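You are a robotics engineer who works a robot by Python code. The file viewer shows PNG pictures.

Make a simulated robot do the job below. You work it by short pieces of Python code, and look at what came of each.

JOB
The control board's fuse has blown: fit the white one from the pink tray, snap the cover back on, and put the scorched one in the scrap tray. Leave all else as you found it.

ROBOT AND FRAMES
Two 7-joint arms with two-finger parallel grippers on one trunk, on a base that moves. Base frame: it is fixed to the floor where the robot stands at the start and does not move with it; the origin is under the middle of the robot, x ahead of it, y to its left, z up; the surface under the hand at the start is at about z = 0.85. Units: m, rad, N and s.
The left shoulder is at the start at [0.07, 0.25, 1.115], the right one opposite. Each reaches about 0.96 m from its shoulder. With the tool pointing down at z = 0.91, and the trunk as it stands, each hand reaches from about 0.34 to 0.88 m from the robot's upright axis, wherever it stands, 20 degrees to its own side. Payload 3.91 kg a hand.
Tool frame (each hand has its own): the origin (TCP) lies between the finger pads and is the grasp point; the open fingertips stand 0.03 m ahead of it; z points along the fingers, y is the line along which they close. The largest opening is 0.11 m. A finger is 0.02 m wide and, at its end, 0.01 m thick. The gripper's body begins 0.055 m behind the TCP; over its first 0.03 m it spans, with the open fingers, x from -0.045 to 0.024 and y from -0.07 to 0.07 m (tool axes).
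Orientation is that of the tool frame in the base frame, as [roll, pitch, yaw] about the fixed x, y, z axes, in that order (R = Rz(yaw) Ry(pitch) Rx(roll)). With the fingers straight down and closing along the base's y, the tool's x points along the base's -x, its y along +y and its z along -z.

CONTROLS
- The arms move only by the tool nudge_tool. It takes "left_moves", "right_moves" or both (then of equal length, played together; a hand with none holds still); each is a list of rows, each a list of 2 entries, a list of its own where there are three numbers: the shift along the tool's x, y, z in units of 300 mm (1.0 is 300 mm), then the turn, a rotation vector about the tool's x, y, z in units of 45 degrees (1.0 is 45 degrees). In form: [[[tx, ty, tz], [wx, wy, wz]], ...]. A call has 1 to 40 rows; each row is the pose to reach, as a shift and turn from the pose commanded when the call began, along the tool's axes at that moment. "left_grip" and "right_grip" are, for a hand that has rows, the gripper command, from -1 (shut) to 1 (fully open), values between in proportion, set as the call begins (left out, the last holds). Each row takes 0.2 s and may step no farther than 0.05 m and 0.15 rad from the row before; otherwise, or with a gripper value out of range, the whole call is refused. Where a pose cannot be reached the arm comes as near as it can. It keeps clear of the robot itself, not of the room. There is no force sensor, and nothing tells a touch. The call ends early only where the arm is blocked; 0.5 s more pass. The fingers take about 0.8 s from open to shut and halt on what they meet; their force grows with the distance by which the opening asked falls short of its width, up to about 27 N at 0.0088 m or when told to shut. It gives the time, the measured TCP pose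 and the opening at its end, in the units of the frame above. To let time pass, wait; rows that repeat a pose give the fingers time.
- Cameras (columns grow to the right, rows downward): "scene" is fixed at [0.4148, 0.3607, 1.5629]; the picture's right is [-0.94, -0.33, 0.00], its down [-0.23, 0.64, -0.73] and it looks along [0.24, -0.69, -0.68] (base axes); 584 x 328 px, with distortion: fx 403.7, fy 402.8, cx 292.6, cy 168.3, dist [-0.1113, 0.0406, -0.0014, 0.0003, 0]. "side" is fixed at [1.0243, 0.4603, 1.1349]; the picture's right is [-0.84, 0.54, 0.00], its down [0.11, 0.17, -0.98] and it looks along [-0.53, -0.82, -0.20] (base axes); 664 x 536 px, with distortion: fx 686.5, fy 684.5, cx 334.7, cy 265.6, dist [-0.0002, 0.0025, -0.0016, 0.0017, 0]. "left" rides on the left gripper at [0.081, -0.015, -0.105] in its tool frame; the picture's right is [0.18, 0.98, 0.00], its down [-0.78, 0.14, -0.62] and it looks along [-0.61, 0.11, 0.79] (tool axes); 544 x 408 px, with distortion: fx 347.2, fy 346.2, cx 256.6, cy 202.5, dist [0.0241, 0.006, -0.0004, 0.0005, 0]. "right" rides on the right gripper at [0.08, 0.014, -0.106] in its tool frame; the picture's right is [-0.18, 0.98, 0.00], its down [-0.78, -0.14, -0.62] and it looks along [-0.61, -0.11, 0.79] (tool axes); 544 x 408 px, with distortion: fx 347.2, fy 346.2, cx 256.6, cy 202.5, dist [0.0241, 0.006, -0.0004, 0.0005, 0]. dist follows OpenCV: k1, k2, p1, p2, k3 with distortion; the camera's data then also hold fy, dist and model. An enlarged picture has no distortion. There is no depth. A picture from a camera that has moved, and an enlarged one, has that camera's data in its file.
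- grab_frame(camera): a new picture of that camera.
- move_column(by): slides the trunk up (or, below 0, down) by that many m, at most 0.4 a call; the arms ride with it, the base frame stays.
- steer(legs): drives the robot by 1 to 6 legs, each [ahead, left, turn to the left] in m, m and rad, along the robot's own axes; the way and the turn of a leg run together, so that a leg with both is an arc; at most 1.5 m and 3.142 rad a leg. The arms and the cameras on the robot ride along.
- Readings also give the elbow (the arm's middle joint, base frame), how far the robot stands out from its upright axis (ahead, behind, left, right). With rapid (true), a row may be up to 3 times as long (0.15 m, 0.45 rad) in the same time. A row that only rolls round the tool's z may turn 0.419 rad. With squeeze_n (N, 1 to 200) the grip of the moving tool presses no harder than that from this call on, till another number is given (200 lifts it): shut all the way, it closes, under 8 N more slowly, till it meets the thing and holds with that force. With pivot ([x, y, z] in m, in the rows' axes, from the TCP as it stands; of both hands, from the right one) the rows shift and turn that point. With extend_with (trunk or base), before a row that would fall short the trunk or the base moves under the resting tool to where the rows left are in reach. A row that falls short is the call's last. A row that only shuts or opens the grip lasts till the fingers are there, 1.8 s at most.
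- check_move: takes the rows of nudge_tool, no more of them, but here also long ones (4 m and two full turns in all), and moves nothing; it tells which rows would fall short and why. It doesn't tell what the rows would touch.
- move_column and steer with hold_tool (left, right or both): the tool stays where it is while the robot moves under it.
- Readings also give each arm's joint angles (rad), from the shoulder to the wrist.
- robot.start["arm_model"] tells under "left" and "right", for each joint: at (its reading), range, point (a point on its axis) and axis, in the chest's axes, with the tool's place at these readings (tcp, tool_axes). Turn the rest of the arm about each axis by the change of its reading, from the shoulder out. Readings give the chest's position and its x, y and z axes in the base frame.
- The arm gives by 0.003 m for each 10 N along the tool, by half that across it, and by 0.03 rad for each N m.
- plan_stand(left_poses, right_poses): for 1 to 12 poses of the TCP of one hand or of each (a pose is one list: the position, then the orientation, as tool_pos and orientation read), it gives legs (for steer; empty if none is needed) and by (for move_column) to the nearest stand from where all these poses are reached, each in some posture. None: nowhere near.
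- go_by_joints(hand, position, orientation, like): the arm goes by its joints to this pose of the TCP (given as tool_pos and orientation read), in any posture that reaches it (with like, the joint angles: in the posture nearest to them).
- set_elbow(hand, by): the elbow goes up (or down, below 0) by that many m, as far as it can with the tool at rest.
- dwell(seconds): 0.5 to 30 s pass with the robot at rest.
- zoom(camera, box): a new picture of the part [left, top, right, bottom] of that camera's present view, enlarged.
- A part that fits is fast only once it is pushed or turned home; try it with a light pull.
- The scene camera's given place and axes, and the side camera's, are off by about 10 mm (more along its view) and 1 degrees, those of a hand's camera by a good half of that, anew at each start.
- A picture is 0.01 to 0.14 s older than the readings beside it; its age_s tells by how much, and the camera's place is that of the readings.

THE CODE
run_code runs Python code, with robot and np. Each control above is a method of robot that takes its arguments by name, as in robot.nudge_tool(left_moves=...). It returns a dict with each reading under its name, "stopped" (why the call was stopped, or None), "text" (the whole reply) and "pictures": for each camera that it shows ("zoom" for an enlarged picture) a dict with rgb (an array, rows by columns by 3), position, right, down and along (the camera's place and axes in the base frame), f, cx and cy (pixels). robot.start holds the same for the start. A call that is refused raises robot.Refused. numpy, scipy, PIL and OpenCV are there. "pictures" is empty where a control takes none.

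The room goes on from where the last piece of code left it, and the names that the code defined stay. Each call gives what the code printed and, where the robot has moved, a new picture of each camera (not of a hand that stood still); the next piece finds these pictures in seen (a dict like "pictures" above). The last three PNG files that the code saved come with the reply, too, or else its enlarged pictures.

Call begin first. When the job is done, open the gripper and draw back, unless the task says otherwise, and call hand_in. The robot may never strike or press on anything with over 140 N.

Request:
begin()

```text
The code runs in /workdir/runs/start0.
clock: 0.0
left_tool_pos: [0.6472, 0.0178, 1.0912]
left_orientation: [3.14, -0.002, -3.138]
left_finger_gap: 0.1098
left_joint angles: [1.578, 0.187, -1.112, 1.292, 1.44, -2.012, 1.079]
left_elbow: [0.4659, 0.3044, 1.1284]
right_tool_pos: [0.4168, -0.4471, 1.0543]
right_orientation: [-3.141, -0.002, 3.139]
right_finger_gap: 0.1102
right_joint angles: [0.97, 1.407, -0.52, 2.112, -1.41, 2.007, -2.45]
right_elbow: [0.1444, -0.6439, 1.0871]
trunk travel left (down, up): [-0.55, 0.39]
robot x, y, heading: [-0.0018, 0.0018, -0.005]
stands out: [0.702, 0.29, 0.389, 0.723]
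chest position: [0.0042, -0.0018, 1.1144]
chest axes: [[1.0, 0.0, -0.0036], [0.0, 1.0, 0.0017], [0.0036, -0.0017, 1.0]]
at 0 s; pictures: scene, right, left, side
```

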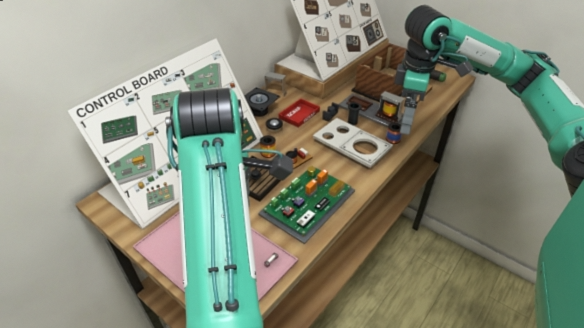

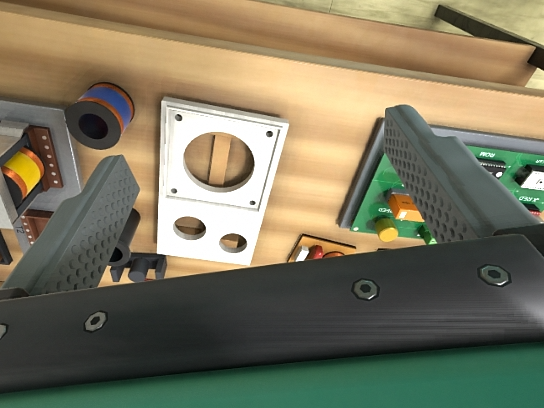

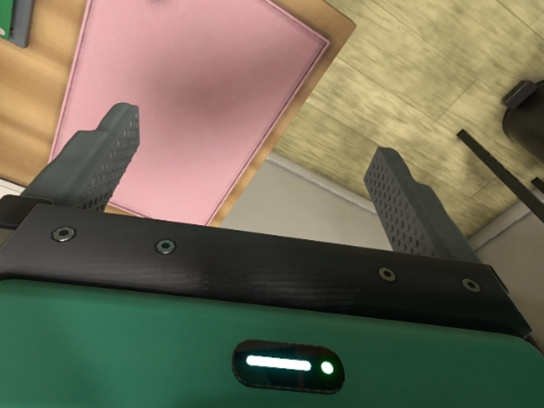

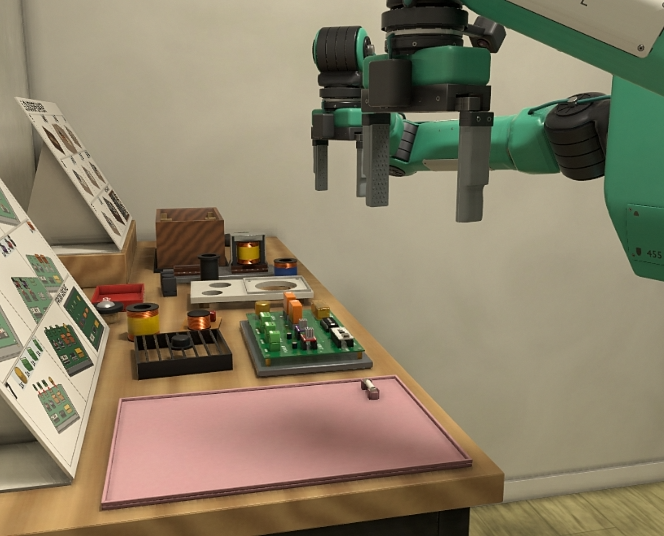

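```python
import cv2, json
from PIL import Image
print(robot.start.keys())
print(robot.start['arm_model'])
def save(p,name):
    Image.fromarray(np.asarray(p['rgb']).astype(np.uint8)).save(name)
r=robot.zoom(camera='scene',box=[240,150,380,250]); save(r['pictures']['zoom'],'a.png'); print({k:v for k,v in r['pictures']['zoom'].items() if k!='rgb'}, r['pictures']['zoom']['rgb'].shape)
r=robot.zoom(camera='side',box=[230,280,400,410]); save(r['pictures']['zoom'],'b.png')
r=robot.zoom(camera='scene',box=[60,30,280,230]); save(r['pictures']['zoom'],'c.png')
print(r['text'])
```

```text
dict_keys(['stopped', 'text', 'clock', 'left_tool_pos', 'left_orientation', 'left_finger_gap', 'left_joint angles', 'left_elbow', 'right_tool_pos', 'right_orientation', 'right_finger_gap', 'right_joint angles', 'right_elbow', 'trunk travel left (down, up)', 'robot x, y, heading', 'stands out', 'chest position', 'chest axes', 'pictures', 'arm_model'])
{'left': {'at': [1.57778, 0.18605, -1.11143, 1.29119, 1.43955, -2.01271, 1.07774], 'range': [[-1.15192, 2.96706], [-0.40143, 2.56563], [-2.56563, 2.56563], [0.03491, 2.51327], [-2.86234, 2.86234], [-2.00713, 2.00713], [-3.00197, 3.00197]], 'point': [[0.0659, 0.1763, 0.0003], [0.0659, 0.2519, 0.0002], [0.1839, 0.2741, 0.0014], [0.4622, 0.3083, 0.0131], [0.5307, 0.2226, 0.062], [0.6379, 0.0226, 0.1707], [0.6382, 0.0225, 0.1157]], 'axis': [[0.0, -1.0, 0.0017], [-0.0106, 0.0017, 0.9999], [-0.9827, -0.185, -0.0101], [0.0915, -0.4372, -0.8947], [-0.426, 0.7949, -0.432], [-0.8804, -0.4743, -0.0045], [-0.0062, 0.002, 1.0]], 'slides': [False, False, False, False, False, False, False], 'tcp': [0.6391, 0.0222, -0.0193], 'tool_axes': [[-1.0, -0.0012, -0.0062], [-0.0011, 1.0, -0.002], [0.0062, -0.002, -1.0]]}, 'right': {'at': [0.97075, 1.40604, -0.52028, 2.11132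, -1.41092, 2.00748, -2.45131], 'range': [[-1.15192, 2.96706], [-0.40143, 2.56563], [-2.56563, 2.56563], [0.03491, 2.51327], [-2.86234, 2.86234], [-2.00713, 2.00713], [-3.00197, 3.00197]], 'point': [[0.0659, -0.1725, 0.0009], [0.0659, -0.2481, 0.001], [0.0822, -0.3665, -0.0099], [0.1381, -0.6411, -0.0263], [0.232, -0.5887, 0.0271], [0.4071, -0.4433, 0.1342], [0.4074, -0.4434, 0.0792]], 'axis': [[0.0, -1.0, 0.0017], [-0.5617, -0.0014, -0.8273], [0.1356, -0.9866, -0.0904], [-0.4289, -0.1408, 0.8923], [0.696, 0.5782, 0.4257], [-0.6368, 0.771, -0.0061], [0.0063, -0.0028, -1.0]], 'slides': [False, False, False, False, False, False, False], 'tcp': [0.4083, -0.4438, -0.0558], 'tool_axes': [[-1.0, -0.0001, -0.0063], [-0.0001, 1.0, -0.0028], [0.0063, -0.0028, -1.0]]}}
{'position': array([0.4148, 0.3607, 1.5629]), 'right': array([-0.944 , -0.3301,  0.    ]), 'down': array([-0.2254,  0.6446, -0.7306]), 'along': array([ 0.2411, -0.6896, -0.6828]), 'f': 1306.4, 'cx': 234.8, 'cy': 59.3, 'age_s': 0.017} (327, 584, 3)
1.56 times; it has an f, cx and cy of its own
at 0 s; pictures: a.png, b.png, c.png
```

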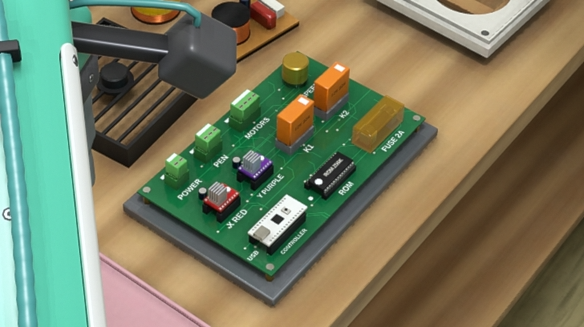

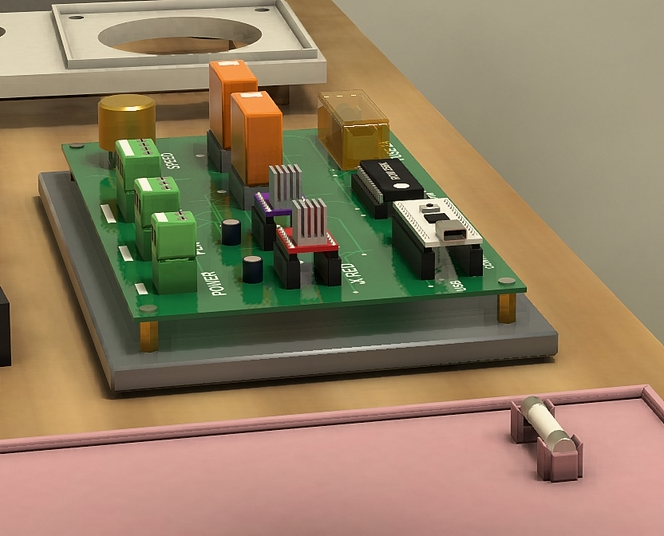

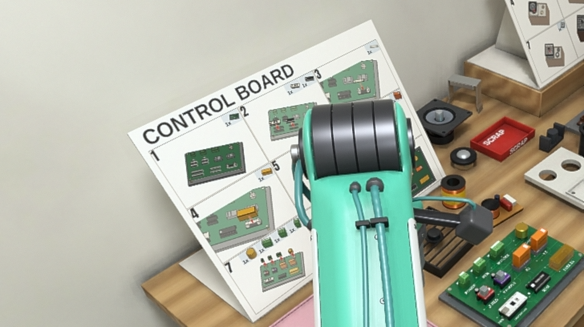

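```python
from scipy.spatial.transform import Rotation as Rot
def ray(p,u,v):
    f=p['f']; fy=p.get('fy',f)
    if 'dist' in p and p['dist'] is not None:
        K=np.array([[f,0,p['cx']],[0,fy,p['cy']],[0,0,1.]])
        x,y=cv2.undistortPoints(np.array([[[u,v]]],float),K,np.array(p['dist'],float))[0,0]
    else: x,y=(u-p['cx'])/f,(v-p['cy'])/fy
    d=x*np.array(p['right'])+y*np.array(p['down'])+np.array(p['along'])
    return np.array(p['position']),d/np.linalg.norm(d)
def hit(p,u,v,z):
    o,d=ray(p,u,v); return o+d*(z-o[2])/d[2]
def tri(obs):
    A=np.zeros((3,3));b=np.zeros(3)
    for p,u,v in obs:
        o,d=ray(p,u,v);M=np.eye(3)-np.outer(d,d);A+=M;b+=M@o
    X=np.linalg.solve(A,b)
    return X,[float(np.linalg.norm(np.cross(X-ray(p,u,v)[0],ray(p,u,v)[1]))) for p,u,v in obs]
def proj(p,X):
    d=np.array(X)-p['position']; x=d@p['right']/(d@p['along']); y=d@p['down']/(d@p['along'])
    if p.get('dist') is not None:
        k1,k2,p1,p2,k3=p['dist']; r2=x*x+y*y; s=1+k1*r2+k2*r2*r2+k3*r2**3
        x,y=x*s+2*p1*x*y+p2*(r2+2*x*x), y*s+p1*(r2+2*y*y)+2*p2*x*y
    return np.array([p['cx']+p['f']*x,p['cy']+p.get('fy',p['f'])*y])
np.set_printoptions(precision=4,suppress=True)
Z={}
def zoom(cam,box,name):
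    r=robot.zoom(camera=cam,box=[int(b) for b in box]); p=r['pictures']['zoom']; save(p,name+'.png'); Z[name]=p; return p
print({k:v for k,v in robot.start['pictures']['scene'].items() if k!='rgb'})
zoom('scene',[310,165,366,205],'s1')
zoom('side',[300,290,345,326],'s2')
zoom('side',[345,365,395,405],'s3')
for n in ['s1','s2','s3']: print({k:v for k,v in Z[n].items() if k!='rgb'})
```

```text
{'position': array([0.4148, 0.3607, 1.5629]), 'right': array([-0.944 , -0.3301,  0.    ]), 'down': array([-0.2254,  0.6446, -0.7306]), 'along': array([ 0.2411, -0.6896, -0.6828]), 'f': 403.7, 'cx': 292.6, 'cy': 168.3, 'fy': 402.8, 'dist': array([-0.1113,  0.0406, -0.0014,  0.0003,  0.    ]), 'model': 'radial', 'age_s': 0.017}
{'position': array([0.4148, 0.3607, 1.5629]), 'right': array([-0.944 , -0.3301,  0.    ]), 'down': array([-0.2254,  0.6446, -0.7306]), 'along': array([ 0.2411, -0.6896, -0.6828]), 'f': 3275.9, 'cx': -77.8, 'cy': 27.0, 'age_s': 0.017}
{'position': array([1.0243, 0.4603, 1.1349]), 'right': array([-0.8388,  0.5445,  0.    ]), 'down': array([ 0.111 ,  0.1709, -0.979 ]), 'along': array([-0.5331, -0.8212, -0.2038]), 'f': 10128.2, 'cx': 512.3, 'cy': -359.2, 'age_s': 0.045}
{'position': array([1.0243, 0.4603, 1.1349]), 'right': array([-0.8388,  0.5445,  0.    ]), 'down': array([ 0.111 ,  0.1709, -0.979 ]), 'along': array([-0.5331, -0.8212, -0.2038]), 'f': 9120.3, 'cx': -136.6, 'cy': -1323.7, 'age_s': 0.045}
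at 0 s; pictures: s1.png, s2.png, s3.png
```

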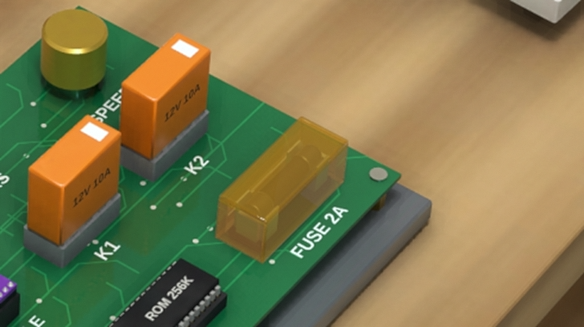

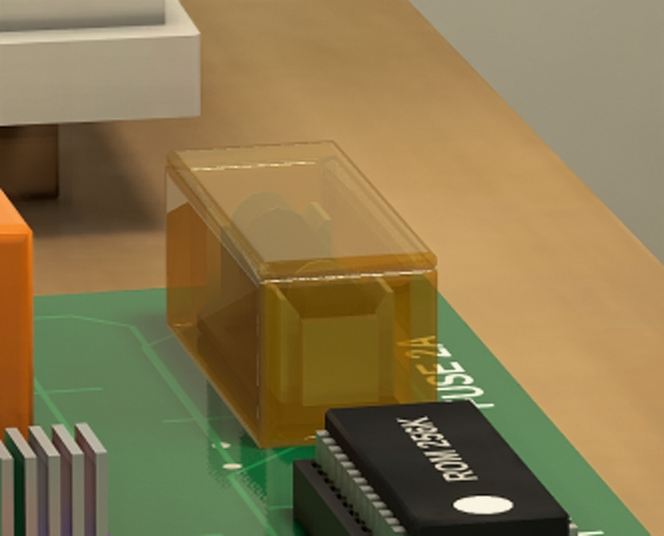

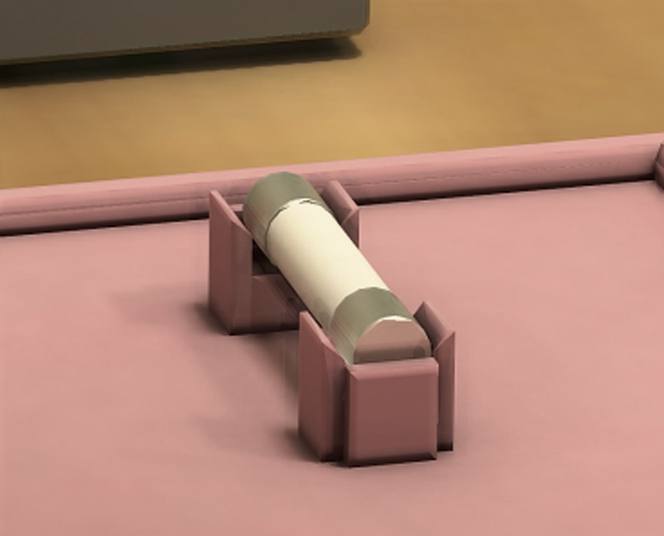

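```python
zoom('scene',[250,245,290,275],'s4')
zoom('scene',[255,85,335,135],'s5')
zoom('side',[70,260,190,350],'s6')
S=robot.start['pictures']
# cover top corners: scene s1 vs side s2
for a,b in [((302,116),(168,152)),((348,138),(334,141)),((266,223),(437,260)),((217,198),(260,266))]:
    print(tri([(Z['s1'],*a),(Z['s2'],*b)]))
print(tri([(S['scene'],271,260),(S['side'],370,386)]))
print(tri([(S['scene'],299,111),(S['side'],118,293)]))
print(tri([(S['scene'],298,260),(S['side'],397,375)]))
```

```text
(array([ 0.5411, -0.3324,  0.8868]), [0.008213538021064715, 0.008213538021064662])
(array([ 0.5258, -0.3275,  0.887 ]), [0.007971396013626468, 0.007971396013626666])
(array([ 0.5399, -0.287 ,  0.8865]), [0.00818260793908275, 0.008182607939082688])
(array([ 0.5559, -0.2915,  0.8871]), [0.00838052268689274, 0.008380522686892971])
(array([ 0.6197, -0.0817,  0.8597]), [0.009194109690083335, 0.009194109690083479])
(array([ 0.7347, -0.5996,  0.8658]), [0.009592853390558969, 0.009592853390558754])
(array([ 0.5675, -0.1032,  0.8546]), [0.008725493051128982, 0.008725493051129246])
at 0 s; pictures: s4.png, s5.png, s6.png
```

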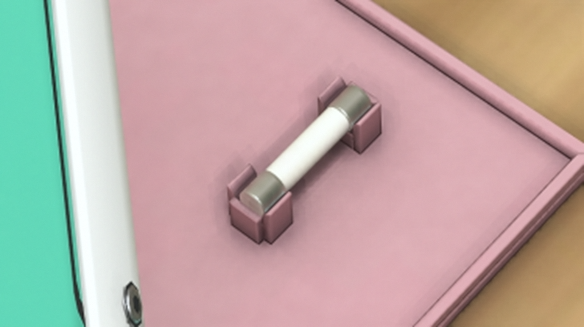

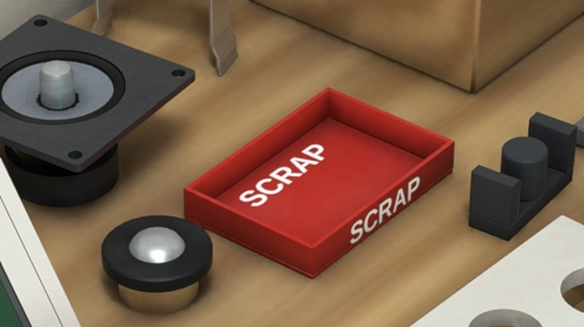

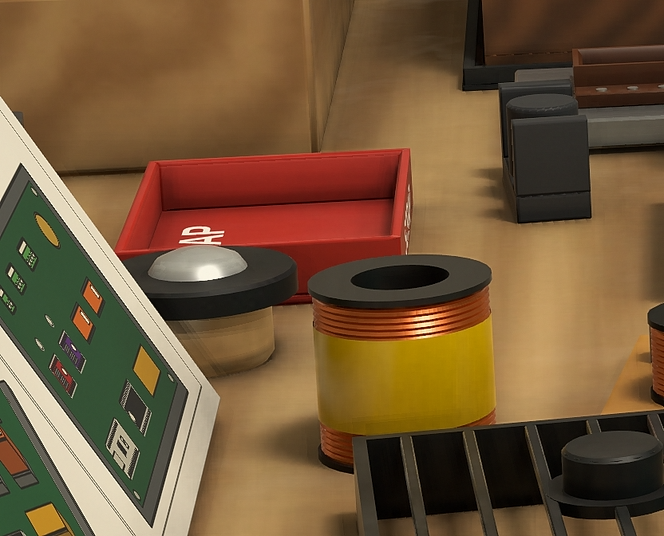

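```python
ST={'r':robot.start}
def upd(r):
    ST['r']=r; return r
def pose(h,r=None):
    r=r or ST['r']
    return np.array(r[h+'_tool_pos'],float), Rot.from_euler('xyz',r[h+'_orientation']).as_matrix()
def Rdown(deg):
    # tool x points along base direction deg, z down
    a=np.radians(deg); x=np.array([np.cos(a),np.sin(a),0]); z=np.array([0,0,-1.]); return np.column_stack([x,np.cross(z,x),z])
def rows_to(h,P,R=None,step=0.04,astep=0.13,hold=0):
    p0,R0=pose(h)
    if R is None: R=R0
    t=R0.T@(np.array(P)-p0); w=Rot.from_matrix(R0.T@R).as_rotvec()
    n=int(max(1,np.ceil(np.linalg.norm(t)/step),np.ceil(np.linalg.norm(w)/astep)))
    rows=[[list(map(float,t*(i/n)/0.3)),list(map(float,w*(i/n)/(np.pi/4)))] for i in range(1,n+1)]
    return rows+[rows[-1]]*hold
def show(h):
    r=ST['r'];p,R=pose(h)
    print(h,'pos',p,'x-dir %.2f'%np.degrees(np.arctan2(R[1,0],R[0,0])),'z',R[:,2],'gap',r[h+'_finger_gap'],'q',r[h+'_joint angles'],'stopped',r.get('stopped'))
def go(h,P,R=None,grip=None,step=0.04,astep=0.13,hold=0,verbose=True,**kw):
    a={h+'_moves':rows_to(h,P,R,step,astep,hold)}
    if grip is not None: a[h+'_grip']=float(grip)
    r=upd(robot.nudge_tool(**a,**kw))
    if verbose or r['stopped']: show(h)
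    return r
def chk(h,P,R=None):
    r=robot.check_move(**{h+'_moves':rows_to(h,P,R)}); print(r['text']); return r
def gr(w): return 2*w/0.11-1
chk('right',[0.54,-0.31,1.0],Rdown(70))
chk('left',[0.62,-0.08,1.0],Rdown(70))
chk('left',[0.62,-0.08,1.0],Rdown(250))
print(robot.start['right_tool_pos'],robot.start['right_orientation'])
```

```text
every row is in reach
every row is in reach
every row is in reach
[0.4168, -0.4471, 1.0543] [-3.141, -0.002, 3.139]
at 0 s; pictures: scene, side
```

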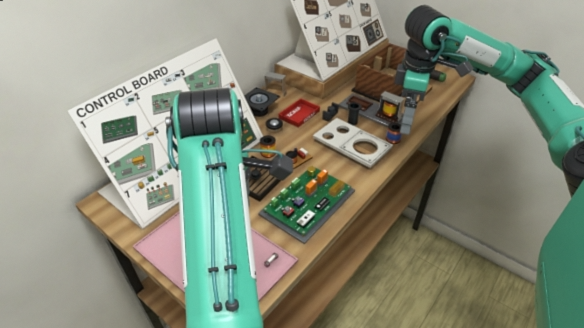

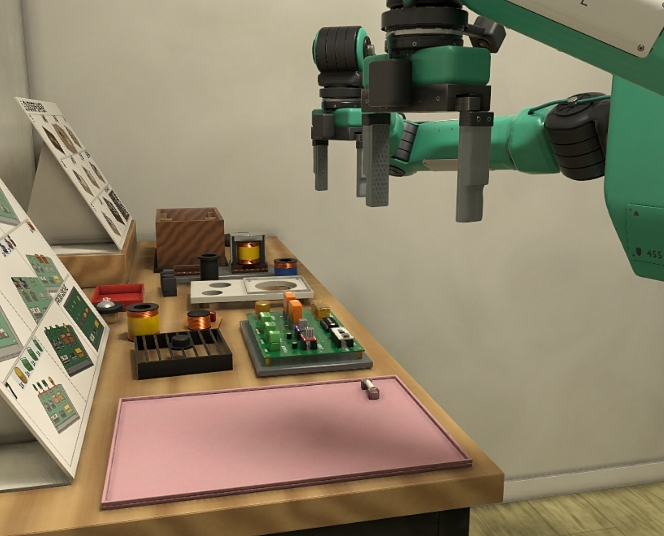

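```python
r=go('right',[0.54,-0.31,1.0],Rdown(70))
print(r['text'])
print({k:v for k,v in r['pictures'].get('right',{}).items() if k!='rgb'})
```

```text
right pos [ 0.5382 -0.3117  0.9999] x-dir 70.07 z [-0.0018 -0.0004 -1.    ] gap 0.1102 q [1.452, 1.011, -1.227, 1.929, -1.55, 1.82, -0.316] stopped None
clock: 3.6
left_tool_pos: [0.6469, 0.0177, 1.0911]
left_orientation: [3.14, -0.002, -3.138]
left_finger_gap: 0.1098
left_joint angles: [1.564, 0.187, -1.107, 1.3, 1.428, -2.014, 1.082]
left_elbow: [0.4648, 0.307, 1.1256]
right_tool_pos: [0.5382, -0.3117, 0.9999]
right_orientation: [-3.14, 0.001, 1.223]
right_finger_gap: 0.1102
right_joint angles: [1.452, 1.011, -1.227, 1.929, -1.55, 1.82, -0.316]
right_elbow: [0.2992, -0.5793, 1.0995]
right joints allow a turn about the tool's z of: [3.316, -2.618]
trunk travel left (down, up): [-0.55, 0.39]
robot x, y, heading: [-0.0018, 0.0018, -0.005]
stands out: [0.702, 0.29, 0.389, 0.661]
chest position: [0.0048, -0.0009, 1.1202]
chest axes: [[1.0, 0.0, -0.0043], [0.0, 1.0, 0.0014], [0.0043, -0.0014, 1.0]]
{}
at 4 s; pictures: scene, right, side
```

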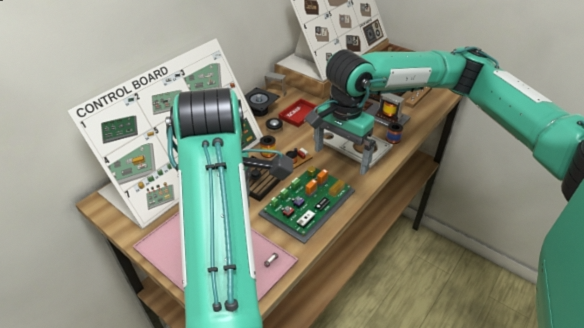

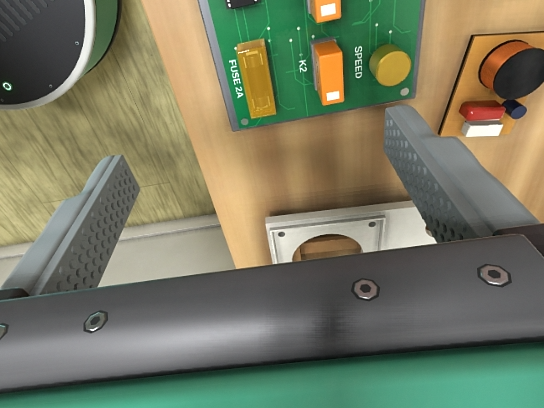

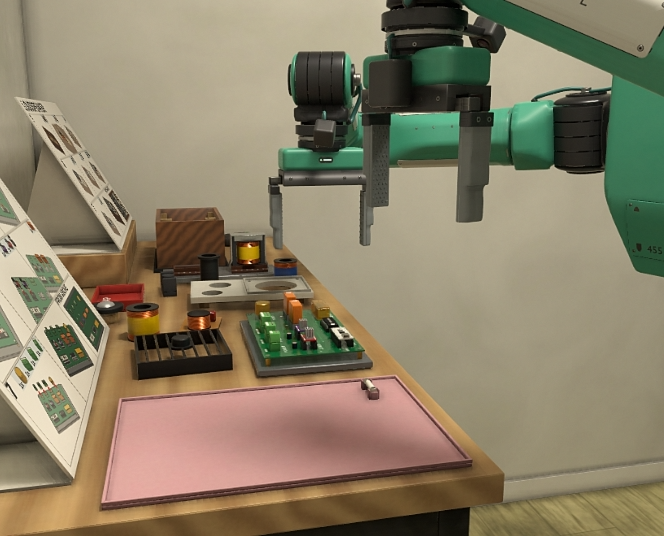

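```python
V={'right':[], 'left':[]}
def snap(h):
    r=robot.grab_frame(camera=h); p=r['pictures'][h]
    P,R=pose(h, r if h+'_tool_pos' in r else None)
    p=dict(p); p['P']=P; p['R']=R; return p
p=snap('right'); print({k:v for k,v in p.items() if k!='rgb'})
print(p['R'].T@(p['position']-p['P']), p['R'].T@np.column_stack([p['right'],p['down'],p['along']]))
V['right'].append(p)
def tilt(R,rx=0,ry=0): return R@Rot.from_rotvec(np.radians([rx,ry,0])).as_matrix()
views=[([0.555,-0.27,0.99],Rdown(70)),
 ([0.575,-0.27,0.96],Rdown(70)),
 ([0.56,-0.28,0.97],Rdown(100)),
 ([0.54,-0.27,0.98],Rdown(130)),
 ([0.55,-0.27,0.98],tilt(Rdown(90),12,0)),
 ([0.58,-0.27,0.98],tilt(Rdown(70),-12,0)),
 ([0.585,-0.28,0.97],Rdown(40)),
 ([0.57,-0.29,0.97],tilt(Rdown(55),0,12)),
 ([0.56,-0.26,0.97],tilt(Rdown(70),0,-12)),
 ([0.55,-0.29,0.955],Rdown(70))]
for P,R in views:
    r=go('right',P,R)
    if r['stopped']: break
    robot.dwell(seconds=0.5)
    V['right'].append(snap('right'))
ims=[v['rgb'] for v in V['right']]
while len(ims)%3: ims.append(ims[0]*0)
Image.fromarray(np.vstack([np.hstack(ims[i:i+3]) for i in range(0,len(ims),3)])).save('m.png')
```

```text
{'position': array([ 0.5797, -0.2398,  1.106 ]), 'right': array([ 0.8644, -0.5027,  0.0027]), 'down': array([-0.3973, -0.68  ,  0.6163]), 'along': array([-0.308 , -0.5338, -0.7876]), 'f': 347.2, 'cx': 256.6, 'cy': 202.5, 'fy': 346.2, 'dist': array([ 0.0241,  0.006 , -0.0004,  0.0005,  0.    ]), 'model': 'radial', 'age_s': 0.034, 'P': array([ 0.5382, -0.3117,  0.9999]), 'R': array([[ 0.3408,  0.9401, -0.0018],
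       [ 0.9401, -0.3408, -0.0004],
       [-0.001 , -0.0016, -1.    ]])}
[ 0.0816  0.0143 -0.1062] [[-0.178  -0.7753 -0.606 ]
 [ 0.984  -0.1427 -0.1064]
 [-0.0041 -0.6153  0.7884]]
right pos [ 0.5557 -0.2667  0.9907] x-dir 70.07 z [ 0.0009  0.0007 -1.    ] gap 0.1102 q [1.447, 0.902, -1.241, 1.892, -1.578, 1.812, -0.25] stopped None
right pos [ 0.574  -0.27    0.9618] x-dir 70.24 z [ 0.0015 -0.0005 -1.    ] gap 0.1102 q [1.405, 0.887, -1.265, 1.836, -1.634, 1.766, -0.298] stopped None
right pos [ 0.5603 -0.2809  0.9686] x-dir 99.98 z [ 0.0009  0.0042 -1.    ] gap 0.1102 q [1.408, 0.927, -1.251, 1.878, -1.609, 1.773, -0.815] stopped None
right pos [ 0.5395 -0.2691  0.9814] x-dir 129.89 z [ 0.0052 -0.0022 -1.    ] gap 0.1102 q [1.443, 0.934, -1.264, 1.946, -1.576, 1.787, -1.269] stopped None
right pos [ 0.5508 -0.2703  0.978 ] x-dir 90.01 z [-0.2149 -0.     -0.9766] gap 0.1102 q [1.525, 0.873, -1.407, 1.775, -1.403, 1.833, -0.637] stopped None
right pos [ 0.5801 -0.2701  0.9817] x-dir 70.07 z [ 0.195  -0.0697 -0.9783] gap 0.1102 q [1.536, 0.922, -1.41, 1.939, -1.752, 1.655, -0.229] stopped None
right pos [ 0.586  -0.2802  0.9692] x-dir 39.59 z [-0.0011 -0.0002 -1.    ] gap 0.1102 q [1.491, 0.899, -1.374, 1.794, -1.593, 1.71, 0.199] stopped None
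right pos [ 0.5683 -0.2888  0.971 ] x-dir 55.18 z [ 0.1201  0.1716 -0.9778] gap 0.1102 q [1.471, 1.042, -1.342, 1.911, -1.555, 1.51, -0.099] stopped None
right pos [ 0.5605 -0.2608  0.9687] x-dir 70.24 z [-0.0713 -0.1969 -0.9778] gap 0.1102 q [1.6, 0.813, -1.525, 1.834, -1.583, 1.834, -0.211] stopped None
right pos [ 0.5492 -0.2903  0.9557] x-dir 69.73 z [ 0.0057 -0.0064 -1.    ] gap 0.1102 q [1.532, 0.984, -1.463, 1.918, -1.576, 1.649, -0.284] stopped None
at 22 s; pictures: scene, right, side, m.png
```

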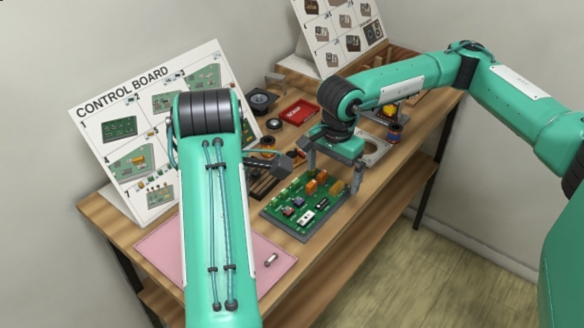

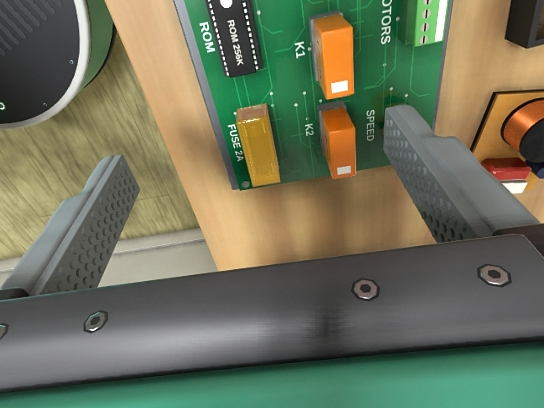

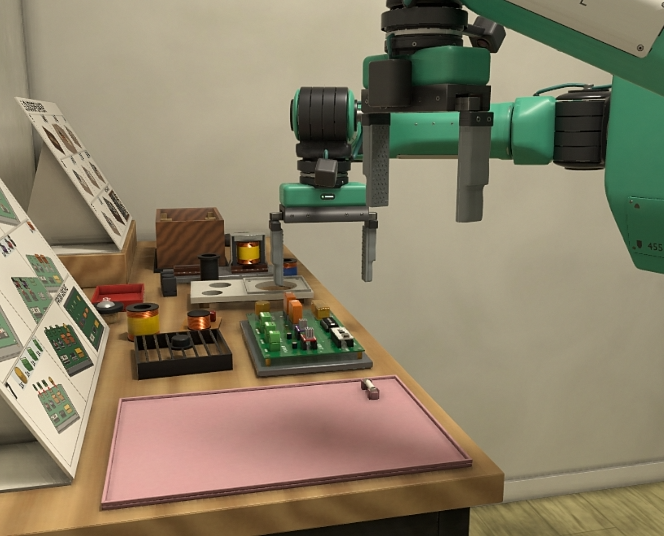

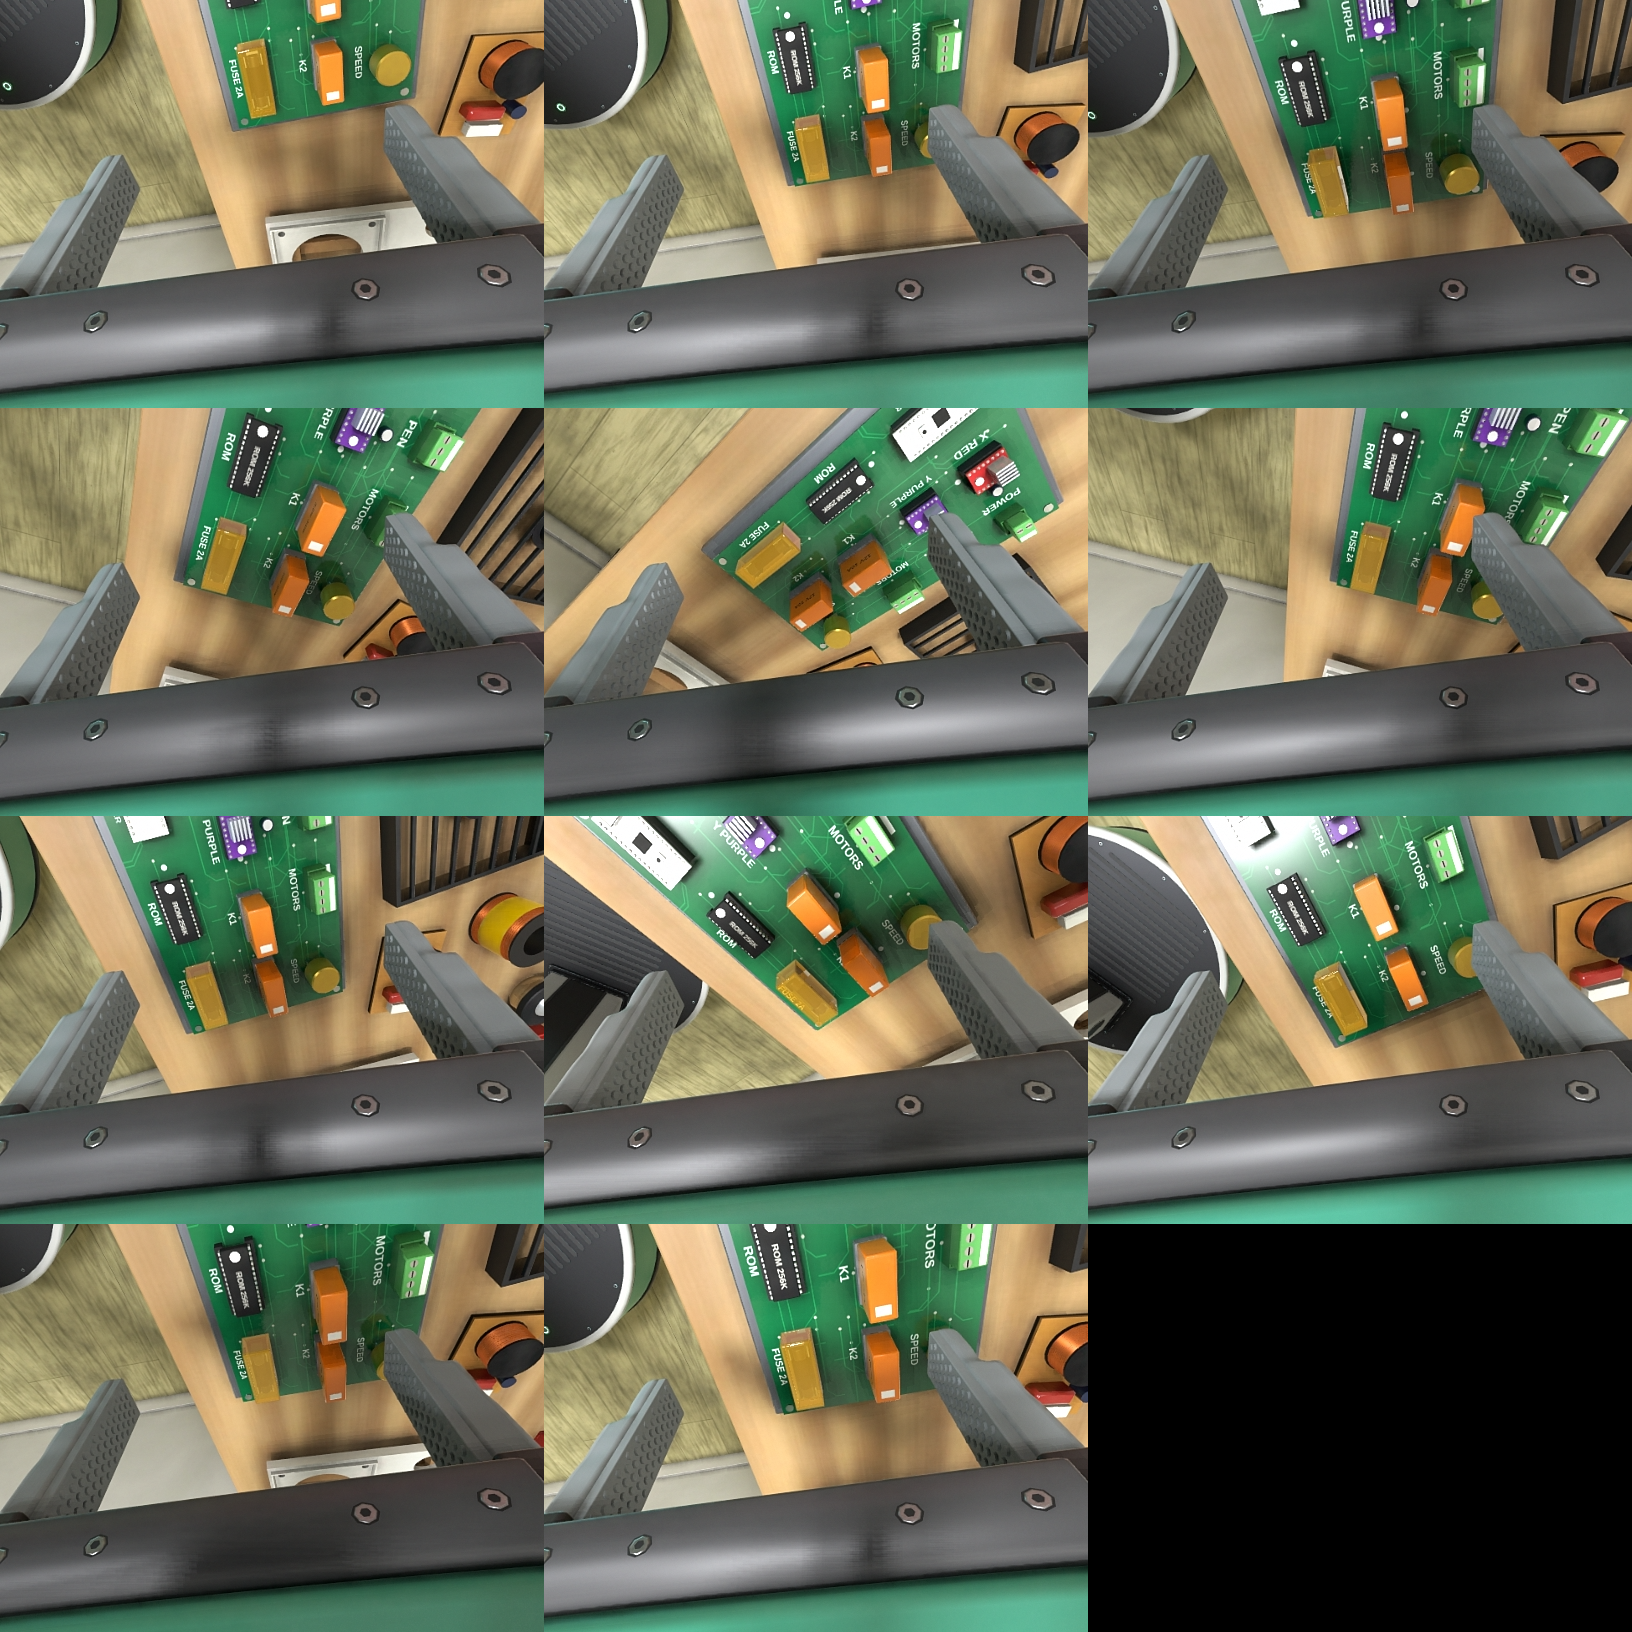

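```python
def camR(p): return np.column_stack([p['right'],p['down'],p['along']])
for v in V['right']:
    print(v['R'].T@(v['position']-v['P']), (v['R'].T@camR(v)).ravel())
for h in ['left','right']:
    P,R=pose(h,robot.start); v=robot.start['pictures'][h]
    print(h,R.T@(v['position']-P),(R.T@camR(v)).ravel())
r=robot.grab_frame(camera='right'); print(r.keys(), r['text'])
for i in range(3):
    r=upd(robot.dwell(seconds=0.5)); show('right')
```

```text
[ 0.0816  0.0143 -0.1062] [-0.178  -0.7753 -0.606   0.984  -0.1427 -0.1064 -0.0041 -0.6153  0.7884]
[ 0.0789  0.0124 -0.1073] [-0.1772 -0.7749 -0.6067  0.9842 -0.141  -0.1075 -0.0024 -0.6162  0.7876]
[ 0.0786  0.0146 -0.1047] [-0.18   -0.7763 -0.6041  0.9837 -0.1418 -0.1107  0.0002 -0.6143  0.7891]
[ 0.0796  0.0129 -0.1063] [-0.1809 -0.7757 -0.6046  0.9835 -0.142  -0.112   0.001  -0.6149  0.7886]
[ 0.0808  0.0143 -0.1052] [-0.1811 -0.7775 -0.6022  0.9835 -0.1421 -0.1123  0.0018 -0.6126  0.7904]
[ 0.0797  0.0137 -0.1065] [-0.1785 -0.7762 -0.6046  0.9839 -0.1425 -0.1077 -0.0025 -0.6142  0.7892]
[ 0.0795  0.0132 -0.1059] [-0.1769 -0.7751 -0.6066  0.9842 -0.1378 -0.1109  0.0024 -0.6166  0.7873]
[ 0.0783  0.0128 -0.1062] [-0.1761 -0.7769 -0.6044  0.9843 -0.1407 -0.1059 -0.0027 -0.6137  0.7896]
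[ 0.079   0.0151 -0.1053] [-0.1789 -0.7749 -0.6062  0.9838 -0.1418 -0.1088 -0.0016 -0.6159  0.7878]
[ 0.0797  0.0135 -0.1058] [-0.1782 -0.7784 -0.6019  0.984  -0.1395 -0.111   0.0024 -0.612   0.7909]
[ 0.0788  0.0133 -0.1054] [-0.1798 -0.7754 -0.6053  0.9838 -0.1415 -0.1109  0.0003 -0.6154  0.7883]
left [ 0.0815 -0.013  -0.1057] [ 0.1753 -0.7749 -0.6074  0.9845  0.1373  0.109  -0.0011 -0.6171  0.7869]
right [ 0.0826  0.013  -0.105 ] [-0.1748 -0.7747 -0.6077  0.9846 -0.1392 -0.106  -0.0024 -0.6169  0.7871]
dict_keys(['stopped', 'text', 'taken', 'pictures']) taken
right pos [ 0.5491 -0.2904  0.9556] x-dir 69.73 z [ 0.0057 -0.0064 -1.    ] gap 0.1102 q [1.532, 0.984, -1.463, 1.918, -1.576, 1.649, -0.284] stopped None
right pos [ 0.5491 -0.2903  0.9556] x-dir 69.73 z [ 0.0057 -0.0064 -1.    ] gap 0.1102 q [1.532, 0.984, -1.463, 1.918, -1.576, 1.649, -0.284] stopped None
right pos [ 0.5491 -0.2903  0.9556] x-dir 69.73 z [ 0.0057 -0.0064 -1.    ] gap 0.1102 q [1.532, 0.984, -1.463, 1.918, -1.576, 1.649, -0.284] stopped None
at 23 s; pictures: scene, side
```

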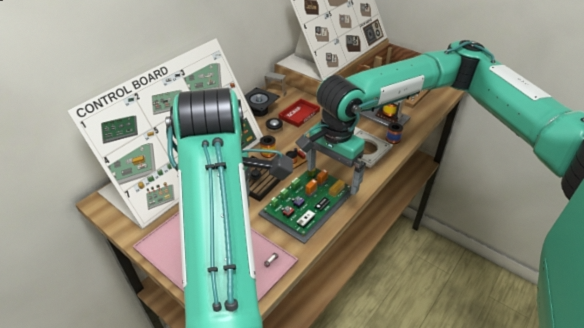

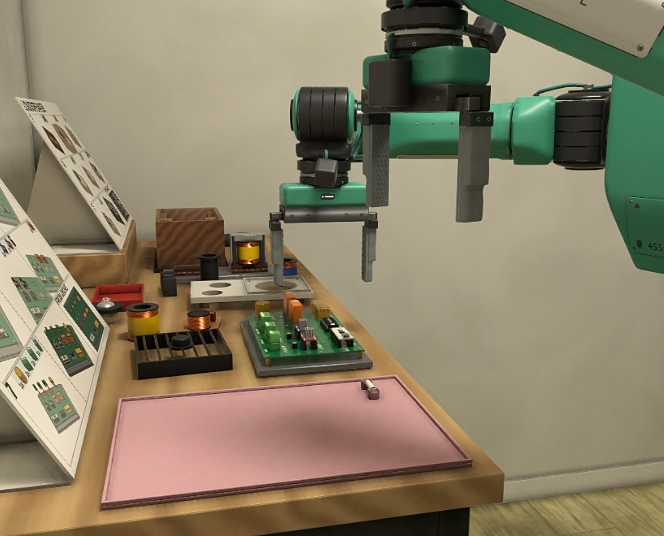

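```python
from scipy.optimize import least_squares
from scipy.sparse import lil_matrix
sift=cv2.SIFT_create(contrastThreshold=0.015)
def hmask(h):
    m=np.full((408,544),255,np.uint8)
    if h=='right':
        cv2.fillPoly(m,[np.array([[0,270],[60,190],[110,145],[130,148],[148,190],[108,280],[425,238],[378,150],[378,98],[412,96],[440,122],[465,130],[544,205],[544,408],[0,408]])],0)
    else:
        cv2.fillPoly(m,[np.array([[0,190],[70,122],[110,95],[145,98],[146,150],[112,208],[385,246],[357,175],[372,140],[400,142],[440,185],[500,255],[544,300],[544,408],[0,408]])],0)
    return m
def undist(p,uv):
    K=np.array([[p['f'],0,p['cx']],[0,p.get('fy',p['f']),p['cy']],[0,0,1.]])
    d=np.array(p['dist'],float) if p.get('dist') is not None else np.zeros(5)
    return cv2.undistortPoints(np.asarray(uv,float).reshape(-1,1,2),K,d).reshape(-1,2)
def feats(p,mask):
    g=cv2.cvtColor(p['rgb'],cv2.COLOR_RGB2GRAY); g2=cv2.resize(g,None,fx=2,fy=2,interpolation=cv2.INTER_CUBIC)
    k,d=sift.detectAndCompute(g2,cv2.resize(mask,None,fx=2,fy=2,interpolation=cv2.INTER_NEAREST))
    uv=(np.array([x.pt for x in k])-0.25+0.5)/2-0.5
    return uv,d,undist(p,uv)
def tri_n(cams,xs):
    A=np.zeros((3,3));b=np.zeros(3)
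    for (o,R),x in zip(cams,xs):
        d=R@np.array([x[0],x[1],1]);d/=np.linalg.norm(d);M=np.eye(3)-np.outer(d,d);A+=M;b+=M@o
    X=np.linalg.solve(A+1e-9*np.eye(3),b)
    e=[]
    for (o,R),x in zip(cams,xs):
        c=R.T@(X-o); e.append(np.linalg.norm(c[:2]/c[2]-x)*347)
    return X,np.array(e)
def tracks(vs,h,thr=9):
    F=[feats(v,hmask(h)) for v in vs]; bf=cv2.BFMatcher()
    par={}
    def find(a):
        while par.setdefault(a,a)!=a: a=par[a]
        return a
    for i in range(len(vs)):
        for j in range(i+1,len(vs)):
            ms=[m for m,n in bf.knnMatch(F[i][1],F[j][1],k=2) if m.distance<0.7*n.distance]
            good=[]
            for m in ms:
                X,e=tri_n([(vs[k]['position'],camR(vs[k])) for k in (i,j)],[F[i][2][m.queryIdx],F[j][2][m.trainIdx]])
                if e.max()<thr and 0.8<X[2]<0.95: good.append(m)
            if len(good)<12: continue
            a=np.array([F[i][2][m.queryIdx] for m in good]);b=np.array([F[j][2][m.trainIdx] for m in good])
            E,inl=cv2.findEssentialMat(a,b,np.eye(3),cv2.RANSAC,0.999,0.8/347)
            for m,o in zip(good,inl.ravel()):
                if o: par[find((i,tuple(np.round(F[i][0][m.queryIdx],1))))]=find((j,tuple(np.round(F[j][0][m.trainIdx],1))))
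    G={}
    for a in list(par): G.setdefault(find(a),[]).append(a)
    T=[]
    for g in G.values():
        if len(g)>=3 and len(set(a[0] for a in g))==len(g):
            T.append([(i,undist(vs[i],[uv])[0]) for i,uv in g])
    return T
TR=tracks(V['right'],'right'); print(len(TR),sum(map(len,TR)))
def BA(vs,T,mount0,use='cam',sp=0.001,sr=0.002,sig=0.3):
    n=len(vs); t0,R0=mount0
    if use=='cam': tools=[(v['position']-camR(v)@R0.T@t0,camR(v)@R0.T) for v in vs]
    else: tools=[(v['P'],v['R']) for v in vs]
    X0=np.array([tri_n([(vs[i]['position'],camR(vs[i])) for i,_ in t],[x for _,x in t])[0] for t in T])
    ci=np.array([i for t in T for i,_ in t]); pi=np.array([k for k,t in enumerate(T) for _ in t]); xs=np.array([x for t in T for _,x in t])
    Ps=np.array([t[0] for t in tools]); Rs=np.array([t[1] for t in tools])
    def unpack(z):
        t=t0+z[:3]; Rm=R0@Rot.from_rotvec(z[3:6]).as_matrix(); d=z[6:6+6*n].reshape(n,6)
        Rt=Rs@Rot.from_rotvec(d[:,3:]).as_matrix(); Pt=Ps+d[:,:3]
        return t,Rm,d,Pt+Rt@t,Rt@Rm,z[6+6*n:].reshape(-1,3)
    def res(z):
        t,Rm,d,O,RC,X=unpack(z)
        c=np.einsum('kji,kj->ki',RC[ci],X[pi]-O[ci]); e=(c[:,:2]/c[:,2:]-xs)*347/sig
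        e=e/((1+(e**2).sum(1,keepdims=True)/6)**0.25)
        return np.concatenate([e.ravel(),(d/np.array([sp]*3+[sr]*3)).ravel(),z[:3]/0.005,z[3:6]/0.012])
    z=np.concatenate([np.zeros(6+6*n),X0.ravel()])
    for it in range(25):
        r=res(z); J=np.zeros((len(r),len(z))); m=6+6*n
        for k in range(m):
            dz=z.copy();dz[k]+=1e-7;J[:,k]=(res(dz)-r)/1e-7
        for a in range(3):
            dz=z.copy();dz[m+a::3]+=1e-7;dr=((res(dz)-r)/1e-7)[:2*len(ci)]
            J[np.arange(2*len(ci)),m+3*np.repeat(pi,2)+a]=dr
        H=J.T@J+1e-3*np.eye(len(z)); st=np.linalg.solve(H,-J.T@r); s=1
        while (res(z+s*st)**2).sum()>(r**2).sum() and s>0.01: s/=2
        z=z+s*st
    t,Rm,d,O,RC,X=unpack(z)
    c=np.einsum('kji,kj->ki',RC[ci],X[pi]-O[ci]); e=np.linalg.norm(c[:,:2]/c[:,2:]-xs,axis=1)*347
    print(use,'median px',np.median(e),'dt',z[:3],'dr deg',np.degrees(z[3:6]),'sd',np.sqrt(np.diag(np.linalg.inv(H))[:6]),'pose dev rms',np.sqrt((d**2).mean(0)))
    return dict(t=t,Rm=Rm,d=d,O=O,RC=RC,X=X,e=e,pi=pi,ci=ci)
def ortho(M):
    U,_,Vt=np.linalg.svd(M); return U@Vt
M0={'right':(np.array([0.08,0.014,-0.106]),ortho(np.mean([v['R'].T@camR(v) for v in V['right']],0)))}
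b1=BA(V['right'],TR,M0['right'],'cam'); b2=BA(V['right'],TR,M0['right'],'tool')
print(b1['d']);print(b2['d'])
```

```text
615 2974
cam median px 0.15138297198906658 dt [-0.0035  0.0017  0.0023] dr deg [-0.6101 -0.1839  0.3619] sd [0.0015 0.001  0.0025 0.0019 0.0031 0.004 ] pose dev rms [0.0007 0.0004 0.0003 0.0011 0.0008 0.0009]
tool median px 0.15159937315544686 dt [-0.0035  0.0022  0.    ] dr deg [-0.5098 -0.0469  0.2646] sd [0.0015 0.001  0.0025 0.0019 0.0031 0.004 ] pose dev rms [0.0004 0.0004 0.0007 0.0012 0.0007 0.0017]
[[-0.0015 -0.0008  0.0005  0.001   0.0002 -0.0009]
 [ 0.0004 -0.0003 -0.0003  0.0018  0.001   0.0009]
 [ 0.      0.0004  0.0006 -0.     -0.0003  0.0005]
 [ 0.0011  0.0006 -0.0002  0.0004  0.      0.0007]
 [ 0.0004 -0.0006  0.0003  0.0002 -0.0001  0.0003]
 [-0.0005  0.0002 -0.      0.      0.0001 -0.0013]
 [ 0.0006  0.0005 -0.0003 -0.0007  0.0012 -0.0001]
 [ 0.0003  0.0002 -0.0003  0.0013  0.0002 -0.0002]
 [-0.0011  0.0003  0.     -0.0016 -0.0001  0.0015]
 [ 0.0005 -0.0002  0.0002 -0.0019 -0.0018  0.0002]
 [ 0.0005  0.0003 -0.0004 -0.0006 -0.0005 -0.0014]]
[[ 0.0005  0.0006  0.0009 -0.0014  0.0008 -0.0016]
 [-0.0007 -0.0007  0.0014  0.0005 -0.0007 -0.0006]
 [ 0.0005 -0.0004 -0.0006  0.0005  0.0002  0.0017]
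 [ 0.0003  0.0001  0.0002  0.0008 -0.0006  0.0026]
 [ 0.0003 -0.0001 -0.0008  0.0004  0.0003  0.0023]
 [-0.0002  0.0001  0.0009 -0.0026 -0.0007 -0.0017]
 [ 0.0003  0.0005 -0.0004  0.002   0.0002 -0.0016]
 [-0.0006  0.0007 -0.      0.0009  0.0006 -0.0024]
 [ 0.0002 -0.0003 -0.0007 -0.001  -0.0006  0.0017]
 [ 0.0002  0.0002 -0.     -0.0005  0.0012  0.    ]
 [-0.0001 -0.0001 -0.0008  0.0002 -0.0009 -0.0004]]
at 23 s; pictures: none, as the robot has not moved
```

```python
def fuse_pose(v,h):
    t0,R0=M0[h]; Rc=camR(v)@R0.T; Rc=ortho(Rc); Pc=v['position']-Rc@t0
    return (Pc+v['P'])/2, ortho(Rc+v['R'])
def merged(vs,h):
    out=[]
    for v in vs:
        w=dict(v); w['P'],w['R']=fuse_pose(v,h); out.append(w)
    return out
b=BA(merged(V['right'],'right'),TR,M0['right'],'tool',sp=0.0005,sr=0.0011)
MT={'right':(b['t'],b['Rm'])}; B={'right':b}
X=b['X']; 
hist,ed=np.histogram(X[:,2],bins=np.arange(0.84,0.91,0.001)); print([(round(e,3),int(h)) for h,e in zip(hist,ed) if h>3])
def setcam(p,O,RC):
    q=dict(p); q['position']=O; q['right'],q['down'],q['along']=RC[:,0],RC[:,1],RC[:,2]; return q
VC=[setcam(v,O,RC) for v,O,RC in zip(V['right'],b['O'],b['RC'])]
z0=ed[np.argmax(hist)]+0.0005
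sel=np.abs(X[:,2]-z0)<0.0012
for it in range(3):
    A=np.c_[X[sel,0]-0.54,X[sel,1]+0.31,np.ones(sel.sum())]; co=np.linalg.lstsq(A,X[sel,2],rcond=None)[0]
    sel=np.abs(np.c_[X[:,0]-0.54,X[:,1]+0.31,np.ones(len(X))]@co-X[:,2])<0.0005
print('plane',co,sel.sum())
def projN(p,X):
    d=np.asarray(X)-p['position']; zz=d@p['along']; x=d@p['right']/zz; y=d@p['down']/zz
    if p.get('dist') is not None:
        k1,k2,p1,p2,k3=p['dist']; r2=x*x+y*y; s=1+k1*r2+k2*r2*r2+k3*r2**3
        x,y=x*s+2*p1*x*y+p2*(r2+2*x*x), y*s+p1*(r2+2*y*y)+2*p2*x*y
    return np.stack([p['cx']+p['f']*x,p['cy']+p.get('fy',p['f'])*y],-1)
p=zoom('right',[215,90,305,200],'z1'); print({k:v for k,v in p.items() if k!='rgb'})
```

```text
tool median px 0.151922726123131 dt [-0.0046  0.0016  0.0022] dr deg [-0.5905 -0.1327  0.3702] sd [0.0008 0.0005 0.0014 0.0013 0.002  0.0027] pose dev rms [0.0003 0.0003 0.0003 0.0006 0.0003 0.0011]
[(np.float64(0.859), 4), (np.float64(0.868), 5), (np.float64(0.87), 11), (np.float64(0.871), 55), (np.float64(0.872), 329), (np.float64(0.873), 32), (np.float64(0.874), 10), (np.float64(0.877), 4), (np.float64(0.88), 11), (np.float64(0.881), 20), (np.float64(0.882), 49), (np.float64(0.883), 8), (np.float64(0.885), 4), (np.float64(0.892), 4), (np.float64(0.894), 7), (np.float64(0.904), 4), (np.float64(0.905), 7)]
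plane [-0.0021  0.0031  0.8725] 335
{'position': array([ 0.5884, -0.2203,  1.061 ]), 'right': array([ 0.8605, -0.5095,  0.008 ]), 'down': array([-0.4049, -0.6744,  0.6173]), 'along': array([-0.3091, -0.5344, -0.7867]), 'f': 1293.0, 'cx': 259.3, 'cy': 418.8, 'age_s': 0.037}
at 23 s; pictures: z1.png
```

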